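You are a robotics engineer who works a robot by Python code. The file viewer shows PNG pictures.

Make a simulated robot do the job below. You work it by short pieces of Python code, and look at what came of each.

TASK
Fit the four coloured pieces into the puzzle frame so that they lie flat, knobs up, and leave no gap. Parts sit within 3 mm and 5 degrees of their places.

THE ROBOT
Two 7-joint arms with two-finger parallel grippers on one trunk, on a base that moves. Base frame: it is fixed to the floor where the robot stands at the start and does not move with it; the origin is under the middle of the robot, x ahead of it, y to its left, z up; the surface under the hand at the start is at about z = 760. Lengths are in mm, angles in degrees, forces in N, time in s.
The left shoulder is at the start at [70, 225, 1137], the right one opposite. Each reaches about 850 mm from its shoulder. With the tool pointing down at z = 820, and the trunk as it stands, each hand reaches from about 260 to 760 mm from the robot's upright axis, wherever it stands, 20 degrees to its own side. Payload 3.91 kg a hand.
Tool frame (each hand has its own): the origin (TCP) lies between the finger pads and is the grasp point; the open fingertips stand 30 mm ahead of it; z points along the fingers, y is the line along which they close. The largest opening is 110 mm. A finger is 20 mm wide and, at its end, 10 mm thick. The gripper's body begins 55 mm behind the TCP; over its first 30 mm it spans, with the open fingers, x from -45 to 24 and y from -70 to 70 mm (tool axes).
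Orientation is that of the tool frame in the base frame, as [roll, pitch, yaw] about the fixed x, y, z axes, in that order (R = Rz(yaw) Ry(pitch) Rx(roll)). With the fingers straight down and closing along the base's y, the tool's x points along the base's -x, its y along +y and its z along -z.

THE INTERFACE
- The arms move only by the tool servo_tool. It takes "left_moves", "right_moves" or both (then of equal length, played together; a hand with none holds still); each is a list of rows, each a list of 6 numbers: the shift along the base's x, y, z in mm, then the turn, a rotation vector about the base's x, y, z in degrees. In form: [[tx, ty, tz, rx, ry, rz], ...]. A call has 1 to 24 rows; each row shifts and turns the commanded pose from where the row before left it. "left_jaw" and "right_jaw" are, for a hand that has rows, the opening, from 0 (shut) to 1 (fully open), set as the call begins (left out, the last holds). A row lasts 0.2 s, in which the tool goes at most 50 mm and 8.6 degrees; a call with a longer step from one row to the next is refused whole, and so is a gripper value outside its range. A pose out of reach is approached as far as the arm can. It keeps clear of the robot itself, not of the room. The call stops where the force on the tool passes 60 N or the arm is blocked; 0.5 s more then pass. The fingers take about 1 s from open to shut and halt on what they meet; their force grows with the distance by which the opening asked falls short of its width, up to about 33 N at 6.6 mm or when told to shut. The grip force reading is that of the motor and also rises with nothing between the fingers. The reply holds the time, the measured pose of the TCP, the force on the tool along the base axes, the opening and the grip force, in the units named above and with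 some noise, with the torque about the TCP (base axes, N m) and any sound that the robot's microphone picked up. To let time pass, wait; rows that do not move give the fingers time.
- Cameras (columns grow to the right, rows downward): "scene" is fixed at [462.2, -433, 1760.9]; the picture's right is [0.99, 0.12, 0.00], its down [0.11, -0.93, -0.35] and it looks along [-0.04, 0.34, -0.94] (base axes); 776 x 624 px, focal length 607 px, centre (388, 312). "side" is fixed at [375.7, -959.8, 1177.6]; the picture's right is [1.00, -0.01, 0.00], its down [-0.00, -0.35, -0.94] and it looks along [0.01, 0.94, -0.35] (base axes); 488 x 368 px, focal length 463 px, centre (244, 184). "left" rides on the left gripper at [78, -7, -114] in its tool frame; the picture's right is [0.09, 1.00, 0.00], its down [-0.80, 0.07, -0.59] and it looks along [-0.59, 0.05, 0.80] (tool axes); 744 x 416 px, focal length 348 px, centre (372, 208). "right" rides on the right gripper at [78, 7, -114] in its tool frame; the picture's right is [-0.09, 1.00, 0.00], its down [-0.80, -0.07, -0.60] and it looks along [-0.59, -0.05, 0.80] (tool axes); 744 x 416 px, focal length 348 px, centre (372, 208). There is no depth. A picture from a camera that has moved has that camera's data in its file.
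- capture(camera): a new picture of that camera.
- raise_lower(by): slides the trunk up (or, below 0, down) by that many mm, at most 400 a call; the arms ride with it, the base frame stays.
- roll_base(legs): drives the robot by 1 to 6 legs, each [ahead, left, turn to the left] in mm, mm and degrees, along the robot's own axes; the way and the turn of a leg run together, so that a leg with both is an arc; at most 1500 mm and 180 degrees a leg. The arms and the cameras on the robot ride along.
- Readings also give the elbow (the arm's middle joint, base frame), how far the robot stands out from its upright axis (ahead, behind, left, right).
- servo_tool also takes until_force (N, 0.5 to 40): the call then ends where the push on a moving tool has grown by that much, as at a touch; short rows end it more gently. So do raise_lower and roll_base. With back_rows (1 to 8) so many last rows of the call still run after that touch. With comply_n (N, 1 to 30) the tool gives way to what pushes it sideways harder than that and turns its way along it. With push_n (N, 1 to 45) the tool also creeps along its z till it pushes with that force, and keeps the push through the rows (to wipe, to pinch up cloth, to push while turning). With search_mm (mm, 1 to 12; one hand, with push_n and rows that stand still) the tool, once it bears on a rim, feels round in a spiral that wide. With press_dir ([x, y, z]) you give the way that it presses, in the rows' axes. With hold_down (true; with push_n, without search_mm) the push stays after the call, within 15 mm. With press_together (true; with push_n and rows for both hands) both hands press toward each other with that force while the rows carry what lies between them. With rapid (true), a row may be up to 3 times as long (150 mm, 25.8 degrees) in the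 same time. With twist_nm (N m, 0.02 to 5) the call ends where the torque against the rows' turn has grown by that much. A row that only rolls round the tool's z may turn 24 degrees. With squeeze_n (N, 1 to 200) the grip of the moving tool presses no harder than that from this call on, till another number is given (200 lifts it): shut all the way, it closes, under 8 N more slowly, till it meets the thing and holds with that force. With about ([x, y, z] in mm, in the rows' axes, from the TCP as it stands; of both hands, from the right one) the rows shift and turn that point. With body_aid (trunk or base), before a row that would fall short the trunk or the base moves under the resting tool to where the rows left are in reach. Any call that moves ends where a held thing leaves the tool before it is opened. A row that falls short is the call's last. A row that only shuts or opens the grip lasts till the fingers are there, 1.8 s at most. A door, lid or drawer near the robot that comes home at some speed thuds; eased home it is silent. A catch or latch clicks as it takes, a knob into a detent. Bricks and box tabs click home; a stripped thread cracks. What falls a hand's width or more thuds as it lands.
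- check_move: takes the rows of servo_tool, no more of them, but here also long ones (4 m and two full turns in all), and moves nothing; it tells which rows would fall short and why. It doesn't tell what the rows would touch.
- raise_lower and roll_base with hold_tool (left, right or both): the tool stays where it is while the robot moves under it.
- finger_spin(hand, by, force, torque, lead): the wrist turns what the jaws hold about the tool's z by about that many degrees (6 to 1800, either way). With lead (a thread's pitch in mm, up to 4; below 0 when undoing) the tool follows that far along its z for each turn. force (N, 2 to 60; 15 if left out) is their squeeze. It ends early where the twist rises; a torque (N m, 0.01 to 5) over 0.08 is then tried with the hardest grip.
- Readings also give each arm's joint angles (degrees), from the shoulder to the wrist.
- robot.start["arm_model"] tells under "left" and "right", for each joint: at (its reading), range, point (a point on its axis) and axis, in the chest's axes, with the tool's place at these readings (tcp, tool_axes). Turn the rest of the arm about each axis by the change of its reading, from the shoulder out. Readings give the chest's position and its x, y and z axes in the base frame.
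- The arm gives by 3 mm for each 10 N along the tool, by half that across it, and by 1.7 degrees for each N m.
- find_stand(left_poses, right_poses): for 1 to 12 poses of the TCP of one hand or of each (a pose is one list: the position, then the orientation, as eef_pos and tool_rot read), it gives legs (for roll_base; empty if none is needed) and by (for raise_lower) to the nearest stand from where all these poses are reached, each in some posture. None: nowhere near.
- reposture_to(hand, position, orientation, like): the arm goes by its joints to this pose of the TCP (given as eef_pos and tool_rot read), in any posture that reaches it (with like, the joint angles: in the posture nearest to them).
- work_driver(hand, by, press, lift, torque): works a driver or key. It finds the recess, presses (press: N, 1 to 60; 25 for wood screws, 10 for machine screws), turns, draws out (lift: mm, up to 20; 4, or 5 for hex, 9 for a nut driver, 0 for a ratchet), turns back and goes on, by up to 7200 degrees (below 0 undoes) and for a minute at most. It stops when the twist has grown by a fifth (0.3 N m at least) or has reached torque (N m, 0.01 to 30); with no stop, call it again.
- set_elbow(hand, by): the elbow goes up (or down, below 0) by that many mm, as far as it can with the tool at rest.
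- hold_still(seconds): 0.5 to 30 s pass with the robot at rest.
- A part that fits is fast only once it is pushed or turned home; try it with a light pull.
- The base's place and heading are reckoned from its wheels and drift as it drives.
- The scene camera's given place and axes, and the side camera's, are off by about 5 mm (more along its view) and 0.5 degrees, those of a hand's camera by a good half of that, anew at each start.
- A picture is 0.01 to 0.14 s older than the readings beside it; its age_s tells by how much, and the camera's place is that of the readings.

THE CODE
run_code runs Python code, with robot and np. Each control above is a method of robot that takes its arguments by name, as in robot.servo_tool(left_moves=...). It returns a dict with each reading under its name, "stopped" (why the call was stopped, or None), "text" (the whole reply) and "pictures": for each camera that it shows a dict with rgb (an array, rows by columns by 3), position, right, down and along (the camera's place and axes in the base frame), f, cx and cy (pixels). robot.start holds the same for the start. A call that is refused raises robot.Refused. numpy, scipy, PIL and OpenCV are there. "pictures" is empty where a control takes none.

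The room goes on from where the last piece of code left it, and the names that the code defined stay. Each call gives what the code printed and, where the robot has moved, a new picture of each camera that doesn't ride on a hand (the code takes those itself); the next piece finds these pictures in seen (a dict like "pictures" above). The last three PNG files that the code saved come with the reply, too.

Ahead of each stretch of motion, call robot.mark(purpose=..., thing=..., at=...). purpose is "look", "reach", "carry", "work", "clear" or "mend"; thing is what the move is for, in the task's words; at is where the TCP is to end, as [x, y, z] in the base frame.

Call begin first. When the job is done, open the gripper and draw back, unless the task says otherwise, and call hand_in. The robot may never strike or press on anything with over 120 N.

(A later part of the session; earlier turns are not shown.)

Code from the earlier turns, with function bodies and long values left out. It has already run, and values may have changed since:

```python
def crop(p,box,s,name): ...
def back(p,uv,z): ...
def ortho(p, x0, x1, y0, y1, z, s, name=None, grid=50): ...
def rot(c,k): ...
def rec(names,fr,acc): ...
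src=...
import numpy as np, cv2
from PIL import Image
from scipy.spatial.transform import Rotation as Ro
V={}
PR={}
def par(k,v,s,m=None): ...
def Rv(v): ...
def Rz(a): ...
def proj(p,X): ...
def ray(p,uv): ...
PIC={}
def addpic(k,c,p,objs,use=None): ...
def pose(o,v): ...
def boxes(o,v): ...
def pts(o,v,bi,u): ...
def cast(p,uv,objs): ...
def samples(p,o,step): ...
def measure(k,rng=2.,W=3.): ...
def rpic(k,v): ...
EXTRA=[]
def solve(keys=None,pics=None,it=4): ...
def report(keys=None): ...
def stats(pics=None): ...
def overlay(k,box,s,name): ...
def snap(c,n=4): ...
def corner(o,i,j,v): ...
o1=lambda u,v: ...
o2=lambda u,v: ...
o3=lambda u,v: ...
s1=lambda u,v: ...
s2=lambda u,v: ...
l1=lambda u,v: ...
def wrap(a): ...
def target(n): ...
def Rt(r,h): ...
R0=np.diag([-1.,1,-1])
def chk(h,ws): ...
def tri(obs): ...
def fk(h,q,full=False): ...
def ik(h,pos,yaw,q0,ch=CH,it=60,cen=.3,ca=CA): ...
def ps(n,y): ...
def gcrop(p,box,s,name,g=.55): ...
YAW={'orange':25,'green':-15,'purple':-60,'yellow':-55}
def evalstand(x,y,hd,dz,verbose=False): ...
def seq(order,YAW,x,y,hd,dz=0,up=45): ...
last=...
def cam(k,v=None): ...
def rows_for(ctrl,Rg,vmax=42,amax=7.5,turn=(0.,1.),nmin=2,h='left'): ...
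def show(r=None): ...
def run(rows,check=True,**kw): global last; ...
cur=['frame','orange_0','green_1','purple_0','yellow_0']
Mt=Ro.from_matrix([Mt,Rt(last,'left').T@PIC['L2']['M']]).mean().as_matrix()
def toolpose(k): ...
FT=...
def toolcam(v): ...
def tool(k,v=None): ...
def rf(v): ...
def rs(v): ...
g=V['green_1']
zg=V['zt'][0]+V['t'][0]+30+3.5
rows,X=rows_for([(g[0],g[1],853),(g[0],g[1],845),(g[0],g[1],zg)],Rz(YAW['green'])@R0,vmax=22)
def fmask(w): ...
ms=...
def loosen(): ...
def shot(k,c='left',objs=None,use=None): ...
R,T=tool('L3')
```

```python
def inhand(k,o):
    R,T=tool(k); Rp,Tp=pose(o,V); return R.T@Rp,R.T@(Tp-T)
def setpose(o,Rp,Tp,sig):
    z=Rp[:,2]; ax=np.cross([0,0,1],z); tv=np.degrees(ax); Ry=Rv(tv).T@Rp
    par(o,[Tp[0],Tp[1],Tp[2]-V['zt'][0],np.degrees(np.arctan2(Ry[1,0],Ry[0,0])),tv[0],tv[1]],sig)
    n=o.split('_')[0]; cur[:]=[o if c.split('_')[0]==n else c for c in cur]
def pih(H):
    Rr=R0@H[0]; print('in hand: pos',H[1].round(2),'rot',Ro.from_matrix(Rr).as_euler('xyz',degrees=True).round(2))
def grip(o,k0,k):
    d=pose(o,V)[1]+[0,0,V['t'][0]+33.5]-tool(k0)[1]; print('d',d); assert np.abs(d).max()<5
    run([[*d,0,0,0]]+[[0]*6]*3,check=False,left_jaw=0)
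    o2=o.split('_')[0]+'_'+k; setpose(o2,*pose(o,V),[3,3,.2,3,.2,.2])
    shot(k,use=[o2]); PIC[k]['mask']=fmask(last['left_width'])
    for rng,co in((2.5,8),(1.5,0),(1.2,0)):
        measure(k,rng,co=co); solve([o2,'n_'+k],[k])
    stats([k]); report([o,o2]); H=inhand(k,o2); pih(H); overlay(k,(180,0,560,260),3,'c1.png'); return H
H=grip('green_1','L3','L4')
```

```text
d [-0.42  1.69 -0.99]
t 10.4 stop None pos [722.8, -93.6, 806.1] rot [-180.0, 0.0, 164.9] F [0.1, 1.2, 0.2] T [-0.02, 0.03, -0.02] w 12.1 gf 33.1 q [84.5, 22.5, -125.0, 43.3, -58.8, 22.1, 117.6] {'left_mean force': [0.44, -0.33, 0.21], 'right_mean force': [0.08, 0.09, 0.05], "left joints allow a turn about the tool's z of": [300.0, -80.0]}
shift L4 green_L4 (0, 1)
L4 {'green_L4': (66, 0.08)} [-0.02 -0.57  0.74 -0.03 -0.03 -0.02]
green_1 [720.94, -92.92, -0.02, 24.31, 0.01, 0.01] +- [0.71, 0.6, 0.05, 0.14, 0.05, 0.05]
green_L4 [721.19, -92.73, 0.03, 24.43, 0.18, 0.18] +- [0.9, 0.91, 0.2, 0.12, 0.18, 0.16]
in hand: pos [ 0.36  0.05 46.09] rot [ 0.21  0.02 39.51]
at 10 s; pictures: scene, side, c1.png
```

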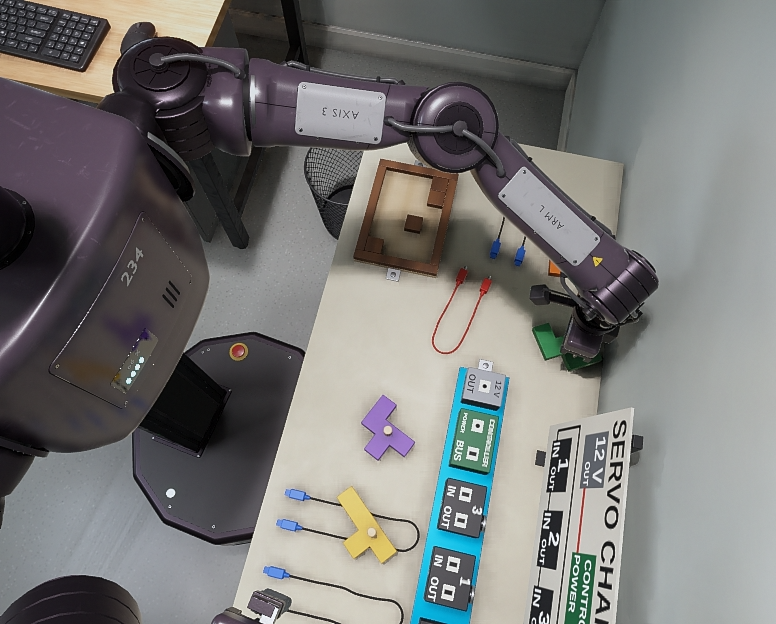

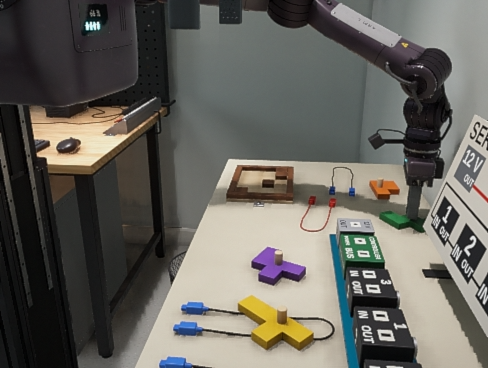

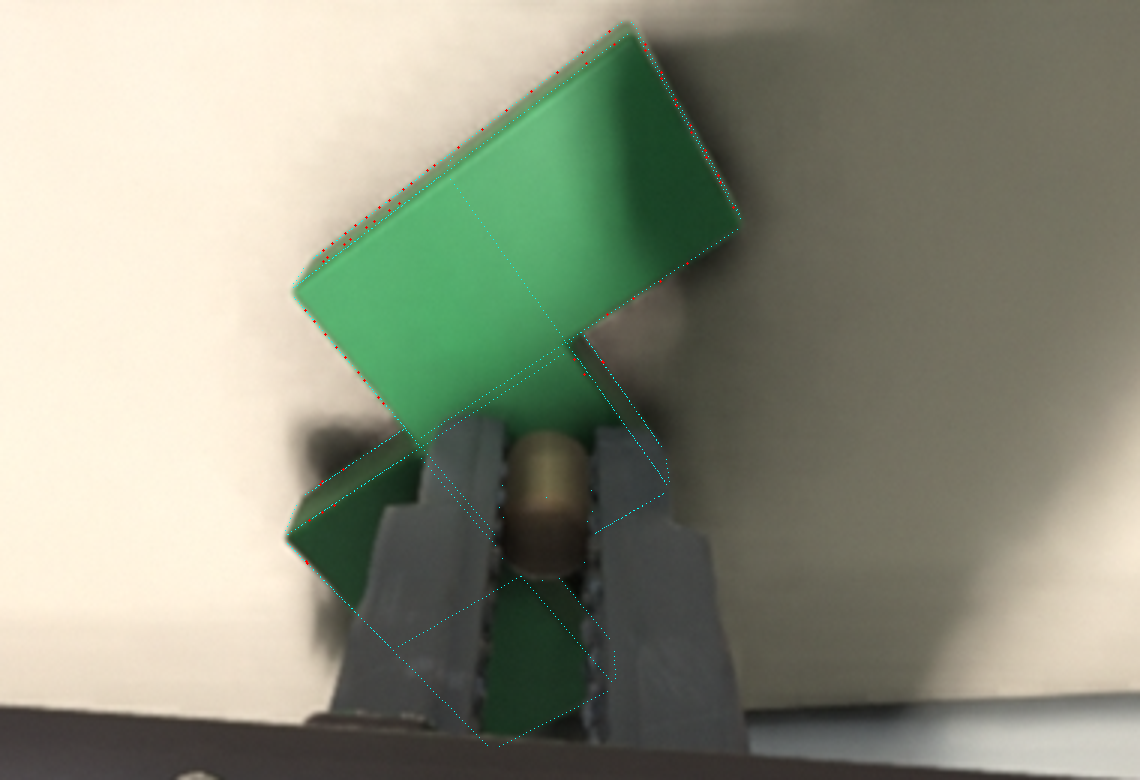

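```python
def goal(n,H,dz):
    T,a=target(n); Rg=Rz(a)@H[0].T
    yaw=np.degrees(np.arctan2(*(Rg@R0)[[1,0],0])); Rg=Rz(yaw)@R0
    return T+[0,0,dz]-Rg@H[1],Rg
def link(k,o,H,sp=(.5,.3,.3),sr=(.4,.6,1.5)):
    def f(v):
        R,T=tool(k,v); Rp,Tp=pose(o,v)
        return np.r_[(R.T@(Tp-T)-H[1])/sp,np.degrees(Ro.from_matrix(R.T@Rp@H[0].T).as_rotvec())/sr]
    return (f,['n_'+k,o,'zt','cam_left'])
def look_held(n,k,H,others):
    o=n+'_'+k; shot(k); R,T=tool(k); setpose(o,R@H[0],R@H[1]+T,[9,9,9,9,9,9])
    PIC[k]['objs']=list(cur); PIC[k]['use']=[o]+others; EXTRA.append(link(k,o,H))
    for rng,co in((2.5,8),(1.5,0),(1.2,0)):
        measure(k,rng,co=co); solve([o,'n_'+k],[k],it=5)
    stats([k]); pih(inhand(k,o)); err(o); return o
def err(o):
    T,a=target(o.split('_')[0]); print(o,'minus target',(pose(o,V)[1]-T).round(2),'yaw',round(wrap(V[o][3]-a),2),'tilt',V[o][4:].round(2))
Tg,Rg=goal('green',H,20); p=tool('L4')[1]; last['left_eef_pos']=list(p)
rows,X=rows_for([p+[0,0,95],Tg+[0,0,60],Tg],Rg,turn=(.08,.9)); print(X.round())
robot.mark(purpose='carry',thing='green piece',at=[float(x) for x in goal('green',H,0)[0]])
run(rows)
o=look_held('green','L5',H,['frame'])
overlay('L5',(100,0,744,280),2,'c1.png'); Image.fromarray(PIC['L5']['p']['rgb']).save('c2.png')
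```

```text
[[722. -93. 805.]
 [720. -92. 817.]
 [708. -85. 837.]
 [681. -71. 855.]
 [648. -53. 866.]
 [614. -34. 873.]
 [580. -16. 877.]
 [545.   3. 878.]
 [511.  22. 877.]
 [477.  40. 873.]
 [444.  58. 865.]
 [421.  71. 855.]
 [408.  78. 842.]
 [406.  79. 834.]]
t 13.5 stop None pos [406.2, 77.8, 835.2] rot [-180.0, 0.1, 134.4] F [0.3, -0.2, -0.3] T [0.01, -0.03, -0.01] w 12.1 gf 32.4 q [94.4, 97.1, -125.6, 124.2, -63.5, -17.5, 81.5] {"left joints allow a turn about the tool's z of": [250.0, -90.0]}
shift L5 green_L5 (-6, -7)
shift L5 frame (3, -1)
L5 {'green_L5': (51, 0.3), 'frame': (206, 0.13)} [-0.56  0.61  0.67  0.02 -0.25 -0.13]
in hand: pos [ 2.76 -2.16 46.18] rot [ 0.79  0.26 39.  ]
green_L5 minus target [-2.22 -0.33 19.85] yaw -0.41 tilt [0.63 0.23]
at 13 s; pictures: scene, side, c1.png, c2.png
```

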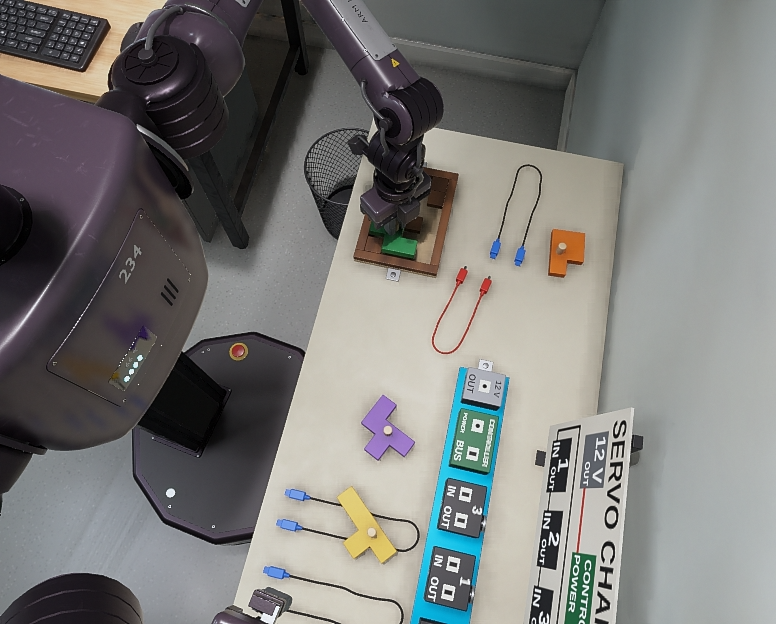

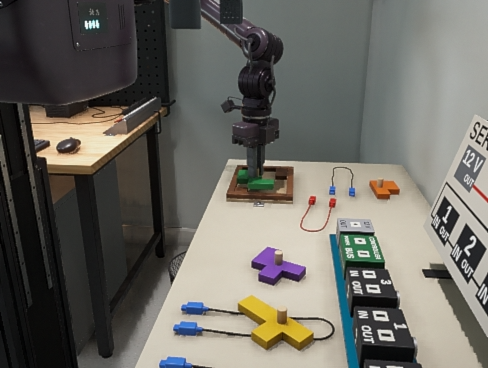

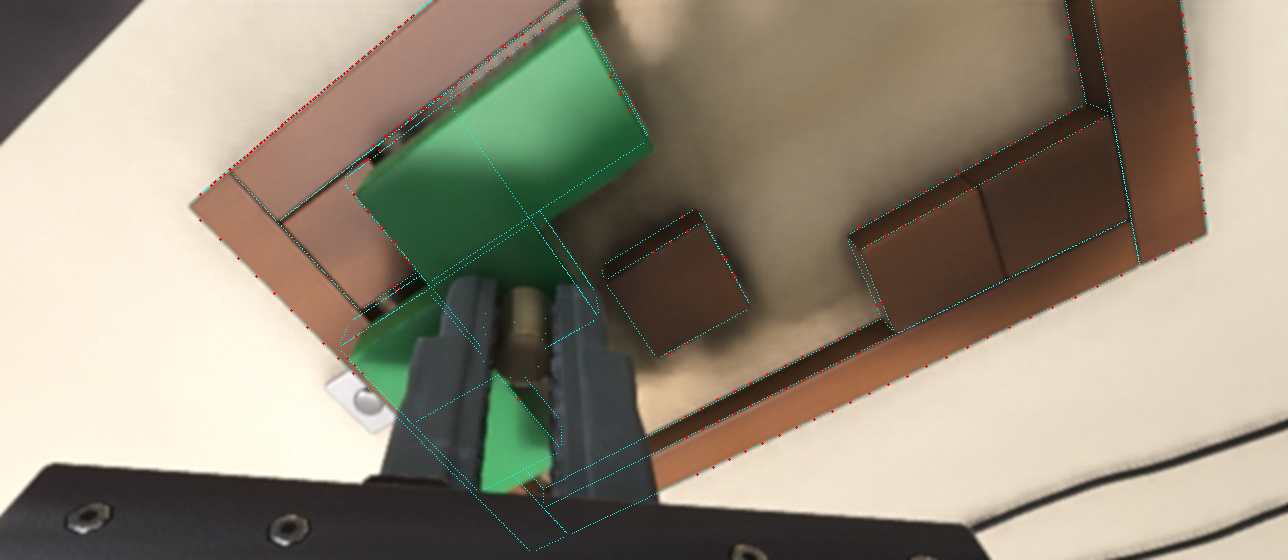

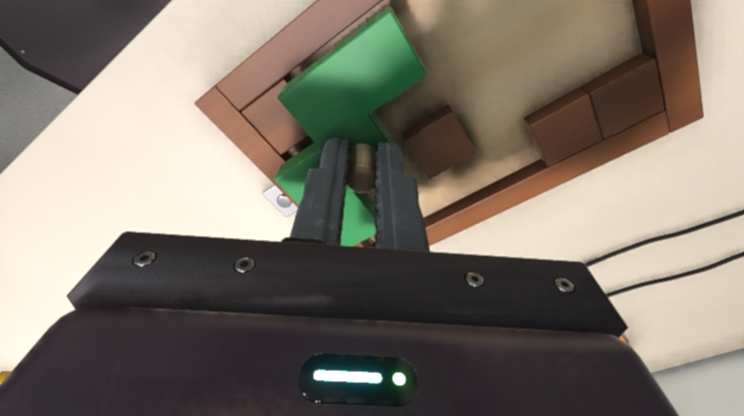

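```python
ms=ms.replace("        if co:\n","        if co and o!=q.get('held'):\n"); exec(ms)
def look_held(n,k,H,others,new=True):
    o=n+'_'+k
    if new: shot(k)
    R,T=tool(k); setpose(o,R@H[0],R@H[1]+T,[9,9,9,9,9,9])
    PIC[k]['objs']=list(cur); PIC[k]['use']=[o]+others; PIC[k]['held']=o
    if new: EXTRA.append(link(k,o,H))
    for rng,co in((2.5,7),(1.5,0),(1.2,0)):
        measure(k,rng,co=co); solve([o,'n_'+k],[k],it=5)
    stats([k]); pih(inhand(k,o)); err(o); return o
o=look_held('green','L5',H,['frame'],False)
def link2(k,o,k0,o0):
    return (lambda v:link(k,o,(lambda R,T,Rp,Tp:(R.T@Rp,R.T@(Tp-T)))(*tool(k0,v),*pose(o0,v)))[0](v),['n_'+k,o,'n_'+k0,o0,'zt','cam_left'])
EXTRA[-1]=link2('L5',o,'L4','green_L4')
shot('S5','scene',use=[o]); shot('D5','side',use=[o])
for k in('S5','D5'): measure(k,1.2)
for _ in range(2):
    solve(it=3); measure('L5',1.2)
stats(['L3','L4','L5','S5','D5']); report(['zt','c','g','t','fr','cam_left','frame']); pih(inhand('L5',o)); err(o)
overlay('L5',(190,0,560,260),4,'c1.png'); overlay('D5',(215,150,305,215),12,'c2.png'); overlay('S5',(345,200,465,290),9,'c3.png')
```

```text
shift L5 frame (0, 0)
L5 {'green_L5': (52, 0.36), 'frame': (194, 0.11)} [-0.89  0.44  0.7  -0.02 -0.18 -0.11]
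in hand: pos [-0.36 -0.21 46.92] rot [ 0.3  -0.25 39.21]
green_L5 minus target [ 1.29 -1.29 19.04] yaw -0.17 tilt [ 0.11 -0.29]
L3 {'green_1': (63, 0.2), 'orange_0': (58, 0.21)} [-1.1   0.93  1.07 -0.03  0.08 -0.06]
L4 {'green_L4': (66, 0.16)} [-0.02 -0.34  0.4  -0.03 -0.01 -0.  ]
L5 {'green_L5': (54, 0.3), 'frame': (196, 0.1)} [-0.59  0.27  0.42 -0.02 -0.06 -0.06]
S5 {'green_L5': (44, 0.14)} 0
D5 {'green_L5': (23, 0.23)} 0
zt [759.29] +- [0.9]
c [29.89] +- [0.06]
g [0.64] +- [0.02]
t [13.18] +- [0.06]
fr [0.77, 15.84, 8.15, 10.13, 0.19, -0.0] +- [0.07, 0.06, 0.2, 0.08, 0.04, 0.1]
cam_left [4.17, 0.97, -2.25, 0.24, 0.24, -0.09] +- [0.28, 0.4, 0.82, 0.07, 0.08, 0.09]
frame [425.97, 122.69, -0.01, -6.36, -0.0, 0.01] +- [0.72, 0.69, 0.05, 0.11, 0.04, 0.04]
in hand: pos [-0.51 -0.24 47.29] rot [ 0.27 -0.24 39.15]
green_L5 minus target [ 1.27 -1.45 19.35] yaw -0.13 tilt [ 0.17 -0.35]
at 13 s; pictures: c1.png, c2.png, c3.png
```

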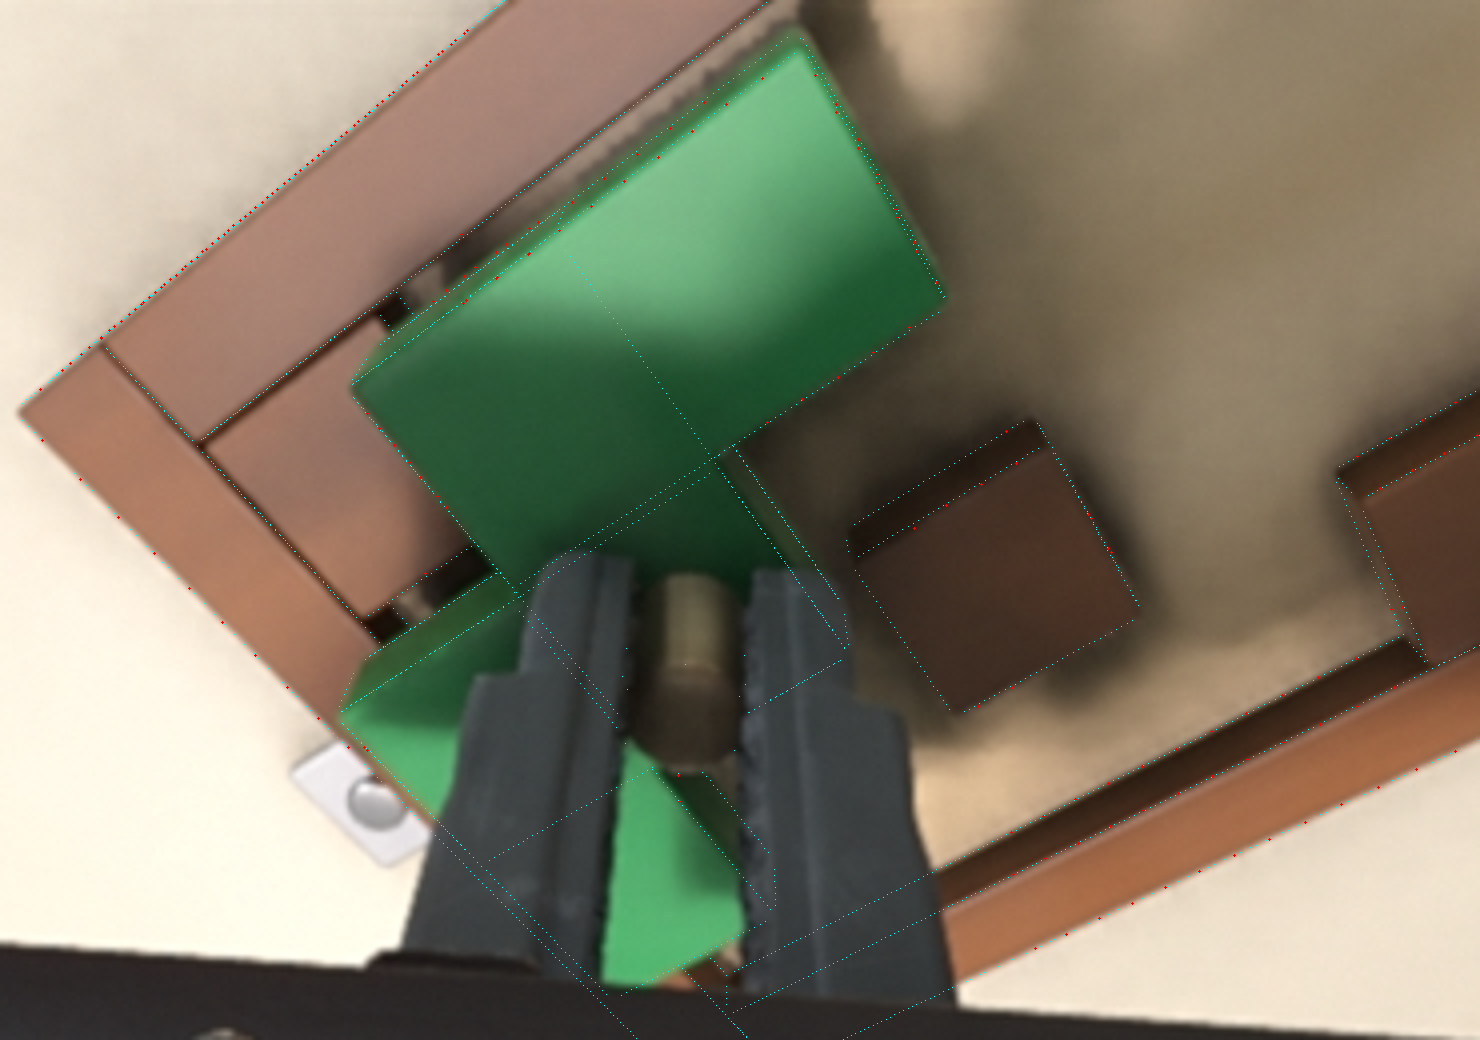

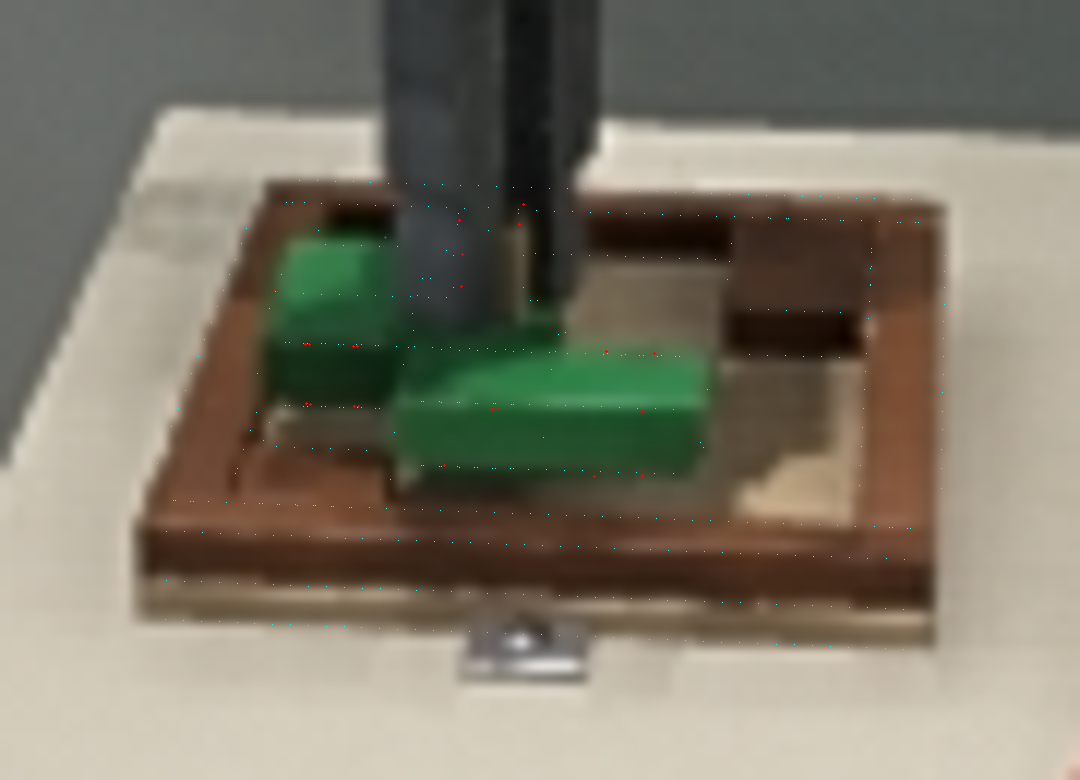

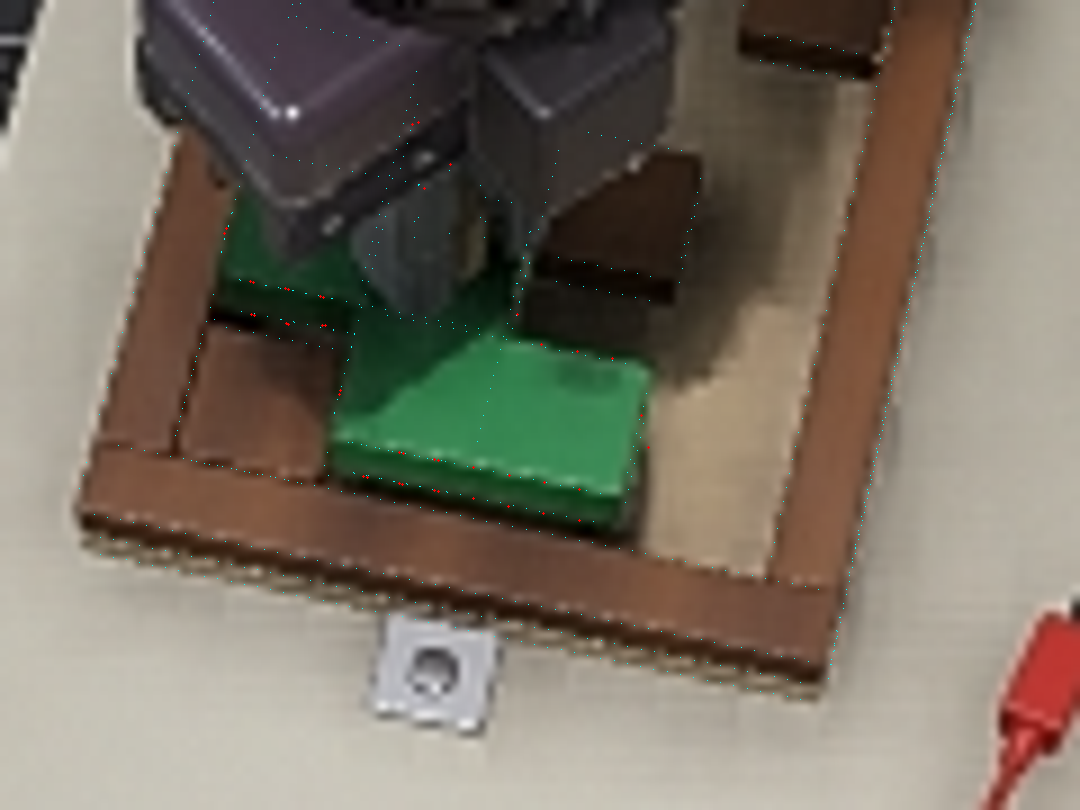

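```python
H=inhand('L4','green_L4'); pih(H)
run([[-.7,.85,-4,0,0,.06],[-.35,.4,-3.5,0,0,.04]],check=False)
o=look_held('green','L6',inhand('L5',o),['frame']); print(tool('L6')[1]-tool('L5')[1])
overlay('L6',(190,0,560,260),4,'c1.png')
```

```text
in hand: pos [ 0.16 -0.   46.59] rot [ 0.09  0.07 39.45]
t 14.4 stop None pos [403.8, 79.5, 827.0] rot [-180.0, 0.1, 134.4] F [0.3, 0.8, -0.6] T [0.0, -0.04, -0.01] w 12.1 gf 32.1 q [93.3, 96.7, -126.5, 123.5, -61.4, -18.0, 80.7] {"left joints allow a turn about the tool's z of": [250.0, -90.0]}
shift L6 frame (-1, 1)
L6 {'green_L6': (46, 0.13), 'frame': (212, 0.14)} [ 0.32 -0.76 -1.29 -0.16 -0.05  0.08]
in hand: pos [-0.4  -0.27 47.28] rot [ 0.48 -0.06 39.1 ]
green_L6 minus target [-1.58  0.48 11.65] yaw -0.28 tilt [ 0.35 -0.28]
[-2.82  1.91 -7.72]
at 14 s; pictures: scene, side, c1.png
```

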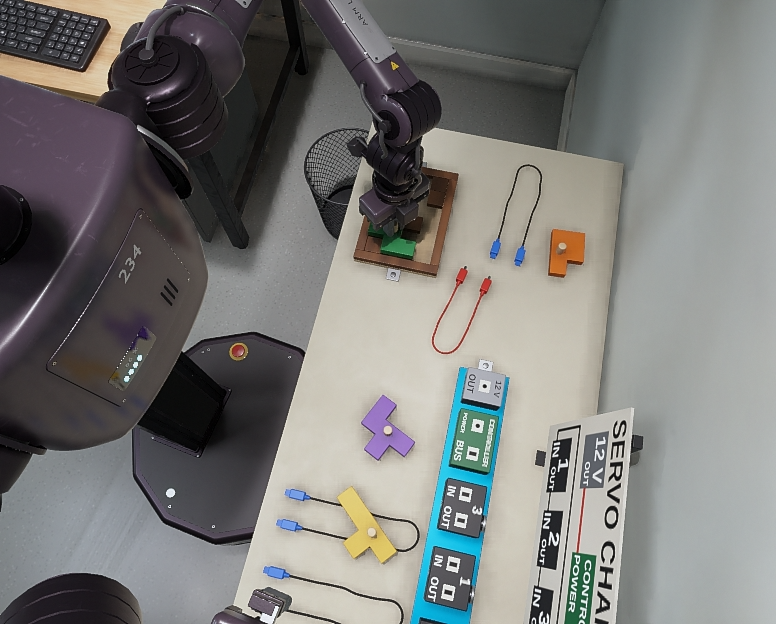

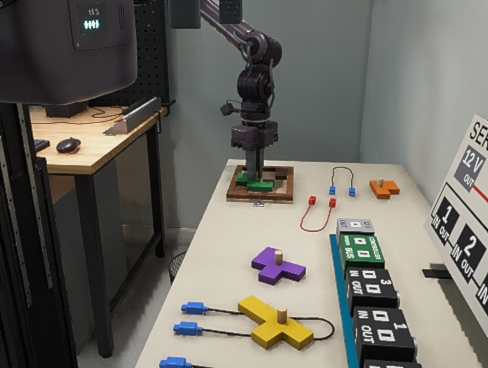

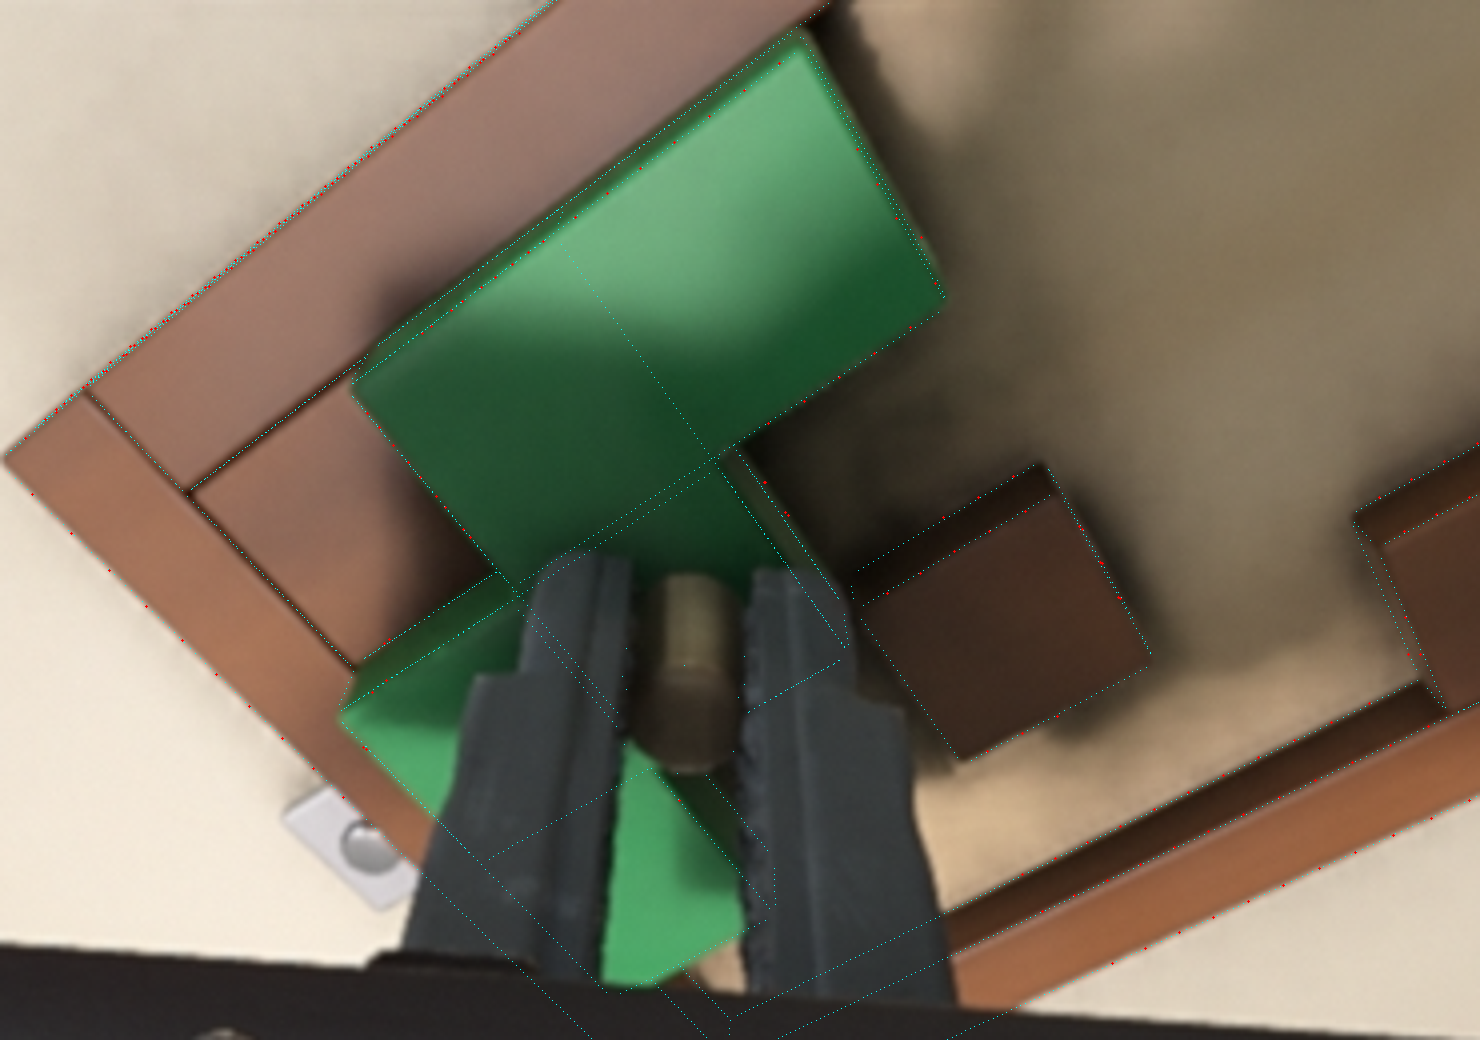

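```python
print(last['chest position'],last['chest axes'])
run([[1.55,-.45,-.3,0,0,.2],[0,0,-1,0,0,0],[0,0,-2,0,0,0],[0,0,-3,0,0,0],[0,0,-3,0,0,0],[0,0,-2,0,0,0],[0,0,-1.2,0,0,0]],check=False,until_force=5)
print(last['chest position'],last['chest axes'])
o=look_held('green','L7',inhand('L6',o),['frame']); print(tool('L7')[1]-tool('L6')[1])
overlay('L7',(190,0,560,260),4,'c1.png')
```

```text
[52.2, -231.7, 1236.8] [[0.9702, -0.2422, -0.0024], [0.2422, 0.9702, -0.0008], [0.0025, 0.0002, 1.0]]
t 16.0 stop None pos [406.5, 79.9, 815.4] rot [-180.0, 0.1, 134.4] F [1.3, -0.1, -0.5] T [0.0, 0.01, 0.03] w 12.1 gf 32.6 q [92.1, 95.0, -127.5, 122.0, -58.7, -18.1, 80.2] {"left joints allow a turn about the tool's z of": [250.0, -90.0]}
[52.1, -231.7, 1236.8] [[0.9702, -0.2422, -0.0023], [0.2422, 0.9702, -0.0008], [0.0024, 0.0003, 1.0]]
shift L7 frame (7, -4)
L7 {'green_L7': (51, 0.16), 'frame': (191, 0.1)} [-3.12  2.27 -0.61 -0.04 -0.17 -0.06]
in hand: pos [ 0.25 -0.7  46.92] rot [ 1.11  1.77 39.43]
green_L7 minus target [-1.25 -4.61  1.66] yaw 0.03 tilt [1.04 1.62]
[  1.21  -5.14 -10.35]
at 16 s; pictures: scene, side, c1.png
```

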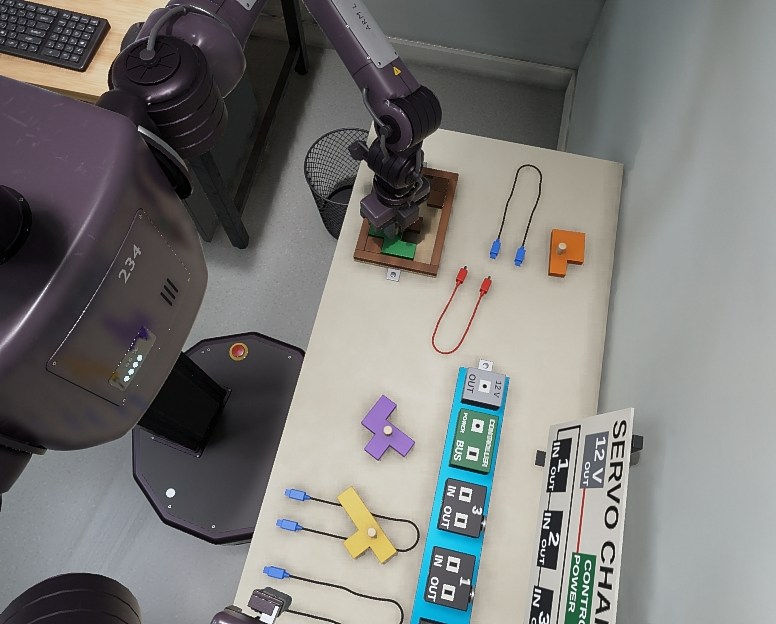

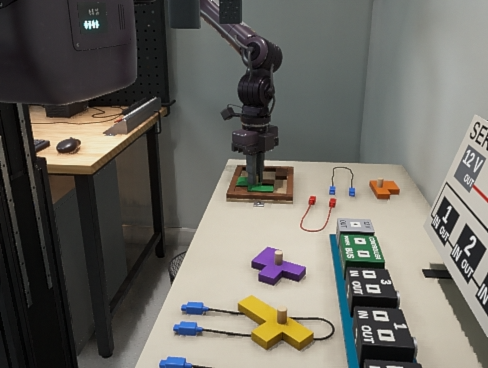

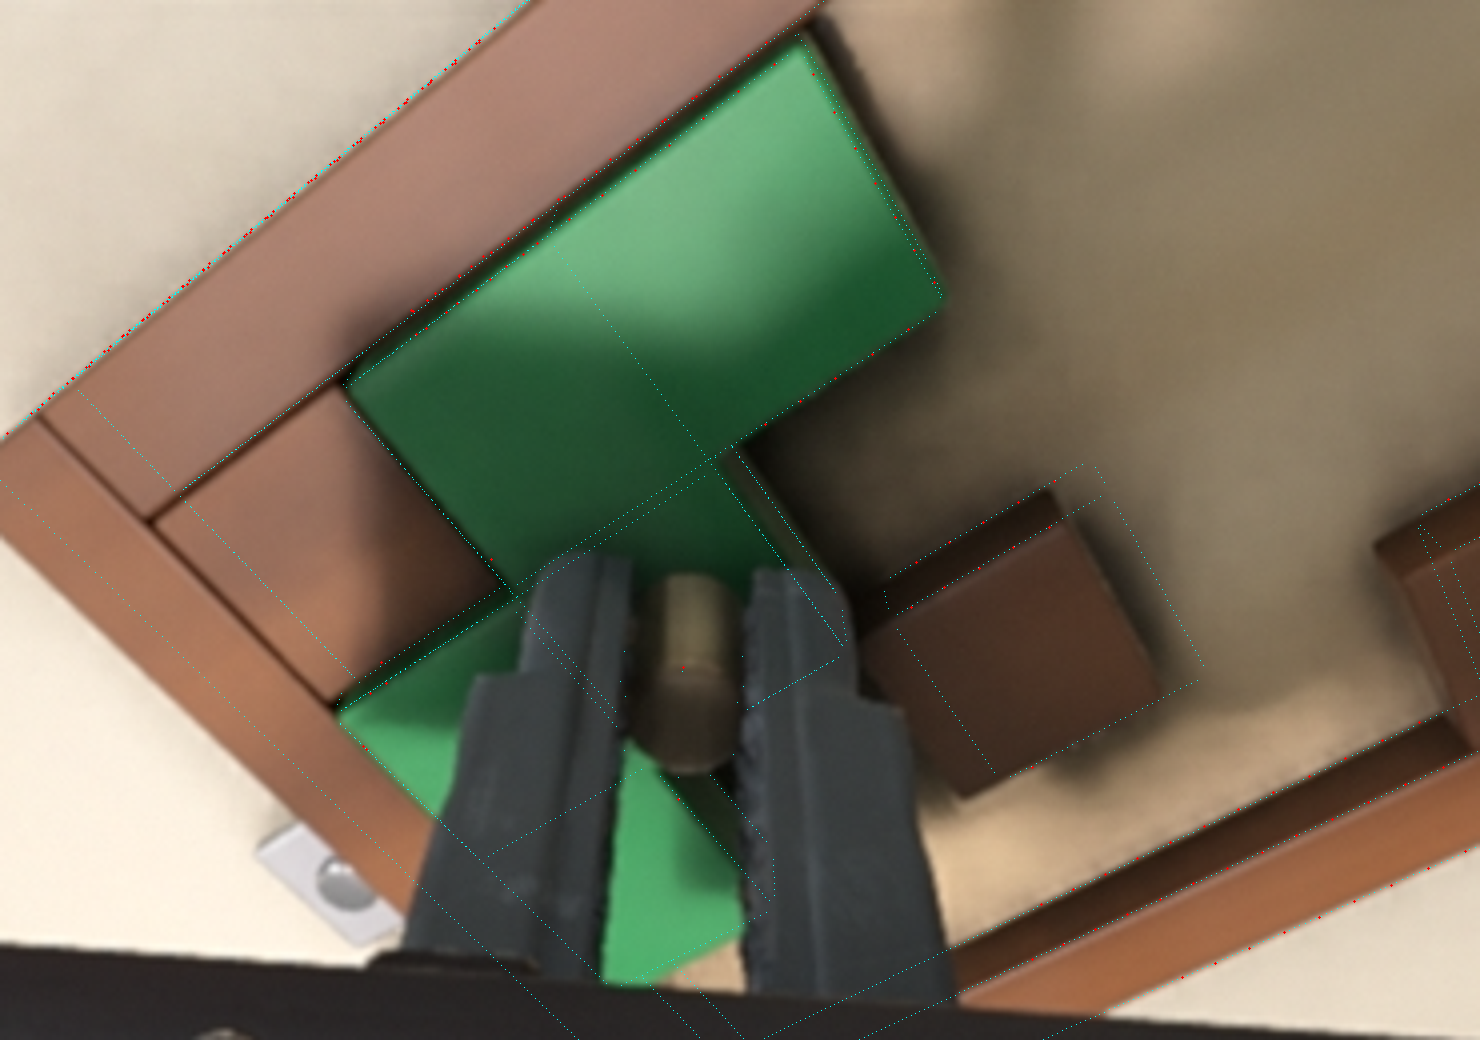

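```python
ms=ms.replace("bs=(-1,None)","bs=(-1,None); gp=np.abs(U2-U)[e].argmax(1); wg=np.array([1/max(8,(gp==a).sum()) if a<2 else 0 for a in gp])")
ms=ms.replace("axis=1)).sum()\n","axis=1))@wg*(1-.001*(dx*dx+dy*dy))\n"); exec(ms)
V['n_L7'][:]=0
o=look_held('green','L7',inhand('L6','green_L6'),['frame'],False); print(tool('L7')[1]-tool('L6')[1])
overlay('L7',(150,0,744,260),2,'c1.png')
```

```text
shift L7 frame (7, -4)
L7 {'green_L7': (51, 0.16), 'frame': (191, 0.1)} [-3.12  2.27 -0.61 -0.04 -0.17 -0.06]
in hand: pos [ 0.25 -0.7  46.92] rot [ 1.11  1.77 39.43]
green_L7 minus target [-1.25 -4.61  1.66] yaw 0.03 tilt [1.04 1.62]
[  1.21  -5.14 -10.35]
at 16 s; pictures: c1.png
```

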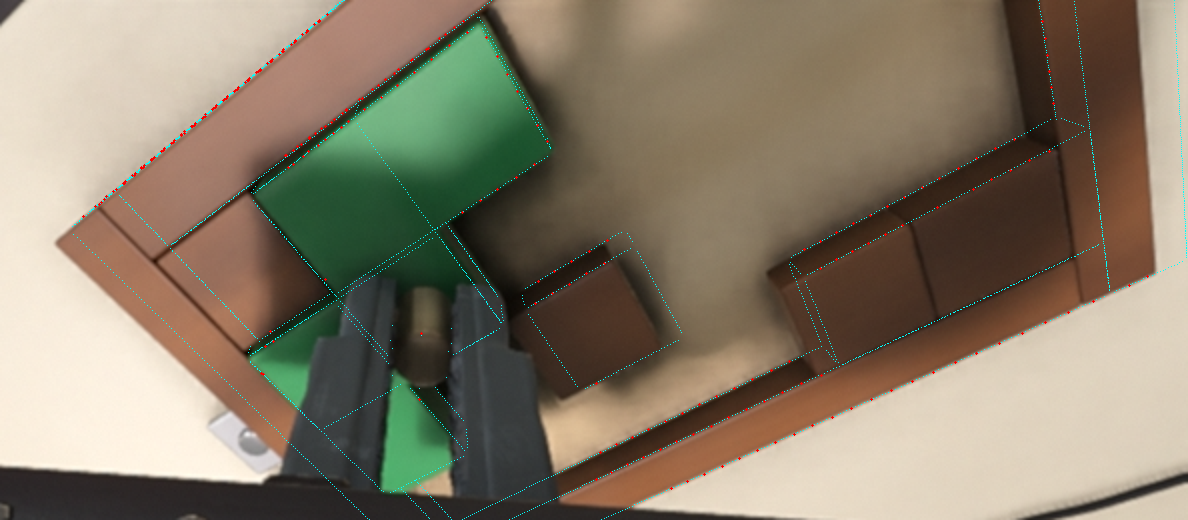

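```python
def coarse(k,objs,rad=3.):
    q=PIC[k]; p=cam(k); im=p['rgb'].astype(float); Hh,Wd=im.shape[:2]; Xs=[];Ns=[];G=[]
    for o in objs:
        bi,U,U2=samples(p,o,8)
        if not len(bi): continue
        X=pts(o,V,bi,U); uv=proj(p,X); tg=proj(p,pts(o,V,bi,U2))-uv; tg/=np.linalg.norm(tg,axis=1)[:,None]+1e-12; nn=tg[:,::-1]*[1,-1]
        z=(X-p['position'])@p['along']; ok=(z>20)&(uv[:,0]>10)&(uv[:,0]<Wd-10)&(uv[:,1]>10)&(uv[:,1]<Hh-10)&(bi>=0)
        ok&=(cast(p,uv,q['objs'])[0]>z-.5)&(cast(p,uv+.1*nn,q['objs'])[1]!=cast(p,uv-.1*nn,q['objs'])[1])
        ok[ok]&=~q['mask'][uv[ok,1].astype(int),uv[ok,0].astype(int)]
        Xs.append(X[ok]);Ns.append(nn[ok]);G.append(np.abs(U2-U)[ok].argmax(1))
    X=np.concatenate(Xs);nn=np.concatenate(Ns);G=np.concatenate(G); wg=np.array([1/max(8,(G==a).sum()) if a<2 else 0 for a in G])
    gy,gx=np.gradient(cv2.GaussianBlur(np.sqrt(im),(0,0),1.),axis=(0,1)); gx[q['mask']]=0; gy[q['mask']]=0
    a=np.arange(-rad,rad+.01,.5); D=np.stack(np.meshgrid(a,a,a),-1).reshape(-1,3)
    uv=proj(p,X[None]-D[:,None]); xx=np.clip(uv[...,0].astype(int),0,Wd-1); yy=np.clip(uv[...,1].astype(int),0,Hh-1)
    sc=np.sqrt(np.linalg.norm(gx[yy,xx]*nn[:,0:1]+gy[yy,xx]*nn[:,1:2],axis=2))@wg
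    d=D[sc.argmax()]; print('coarse',k,d,round(sc.max(),2),round(np.median(sc),2)); V['n_'+k][:3]+=q['M'].T@d
def look_held(n,k,H,others,new=True):
    o=n+'_'+k
    if new: shot(k)
    R,T=tool(k); setpose(o,R@H[0],R@H[1]+T,[9,9,9,9,9,9])
    PIC[k]['objs']=list(cur); PIC[k]['use']=[o]+others
    coarse(k,others); R,T=tool(k); setpose(o,R@H[0],R@H[1]+T,[9,9,9,9,9,9])
    if new: EXTRA.append(link(k,o,H))
    for rng in(2.5,1.5,1.2):
        measure(k,rng); solve([o,'n_'+k],[k],it=5)
    stats([k]); pih(inhand(k,o)); err(o); return o
V['n_L7'][:]=0
o=look_held('green','L7',inhand('L6','green_L6'),['frame'],False); print(tool('L7')[1]-tool('L6')[1])
overlay('L7',(150,0,744,260),2,'c1.png')
```

```text
coarse L7 [-0.5  2.   1.5] 2.35 1.08
L7 {'green_L7': (52, 0.3), 'frame': (243, 0.08)} [ 1.4  -0.16 -2.56  0.03 -0.07 -0.06]
in hand: pos [ 0.36 -0.17 47.32] rot [ 1.84  1.4  39.74]
green_L7 minus target [-0.33  1.65  1.25] yaw 0.39 tilt [1.82 1.19]
[  1.84   0.58 -10.35]
at 16 s; pictures: c1.png
```

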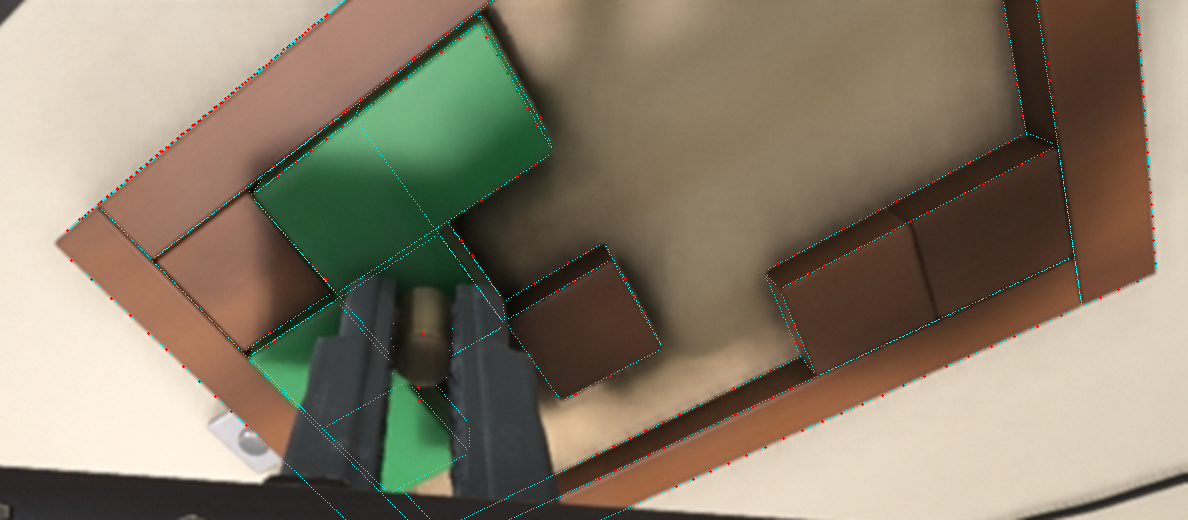

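```python
H6=inhand('L6','green_L6')
def herr(n,k,H):
    R,T=tool(k); Tt,a=target(n); Rp=R@H[0]; e=R@H[1]+T-Tt; ya=wrap(np.degrees(np.arctan2(Rp[1,0],Rp[0,0]))-a); print('by in-hand: minus target',e.round(2),round(ya,2)); return e,ya
herr('green','L7',H6)
run([[-.4,-1.2,-.8,0,0,0],[0,0,-1.2,0,0,0],[0,0,-1,0,0,0]],check=False,until_force=4)
o=look_held('green','L8',H6,['frame']); herr('green','L8',H6)
overlay('L8',(150,0,744,260),2,'c1.png')
```

```text
by in-hand: minus target [0.13 1.04 1.29] -0.22
t 17.1 stop stopped in row 3 (left hand): the force on the tool changed by as much as was asked; the commanded pose now lies on the row's line, as far along as the tool got pos [405.3, 79.6, 815.2] rot [-180.0, 0.0, 134.4] F [-0.1, -0.3, -1.0] T [0.03, -0.02, 0.0] w 12.1 gf 32.5 q [91.8, 94.7, -127.6, 122.0, -58.5, -18.2, 80.5] {"left joints allow a turn about the tool's z of": [250.0, -90.0], 'stopped in row 3 (left hand)': "the force on the tool changed by as much as was asked; the commanded pose now lies on the row's line, as far along as the tool got"}
coarse L8 [1.  0.5 0.5] 2.37 1.09
L8 {'green_L8': (50, 0.2), 'frame': (224, 0.26)} [ 1.43  0.49 -0.15 -0.04 -0.14  0.11]
in hand: pos [-0.17  0.02 47.31] rot [ 1.43  0.03 39.64]
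green_L8 minus target [-0.2   0.1   0.11] yaw 0.28 tilt [ 1.26 -0.23]
by in-hand: minus target [-0.24 -0.27  0.15] -0.26
at 17 s; pictures: scene, side, c1.png
```

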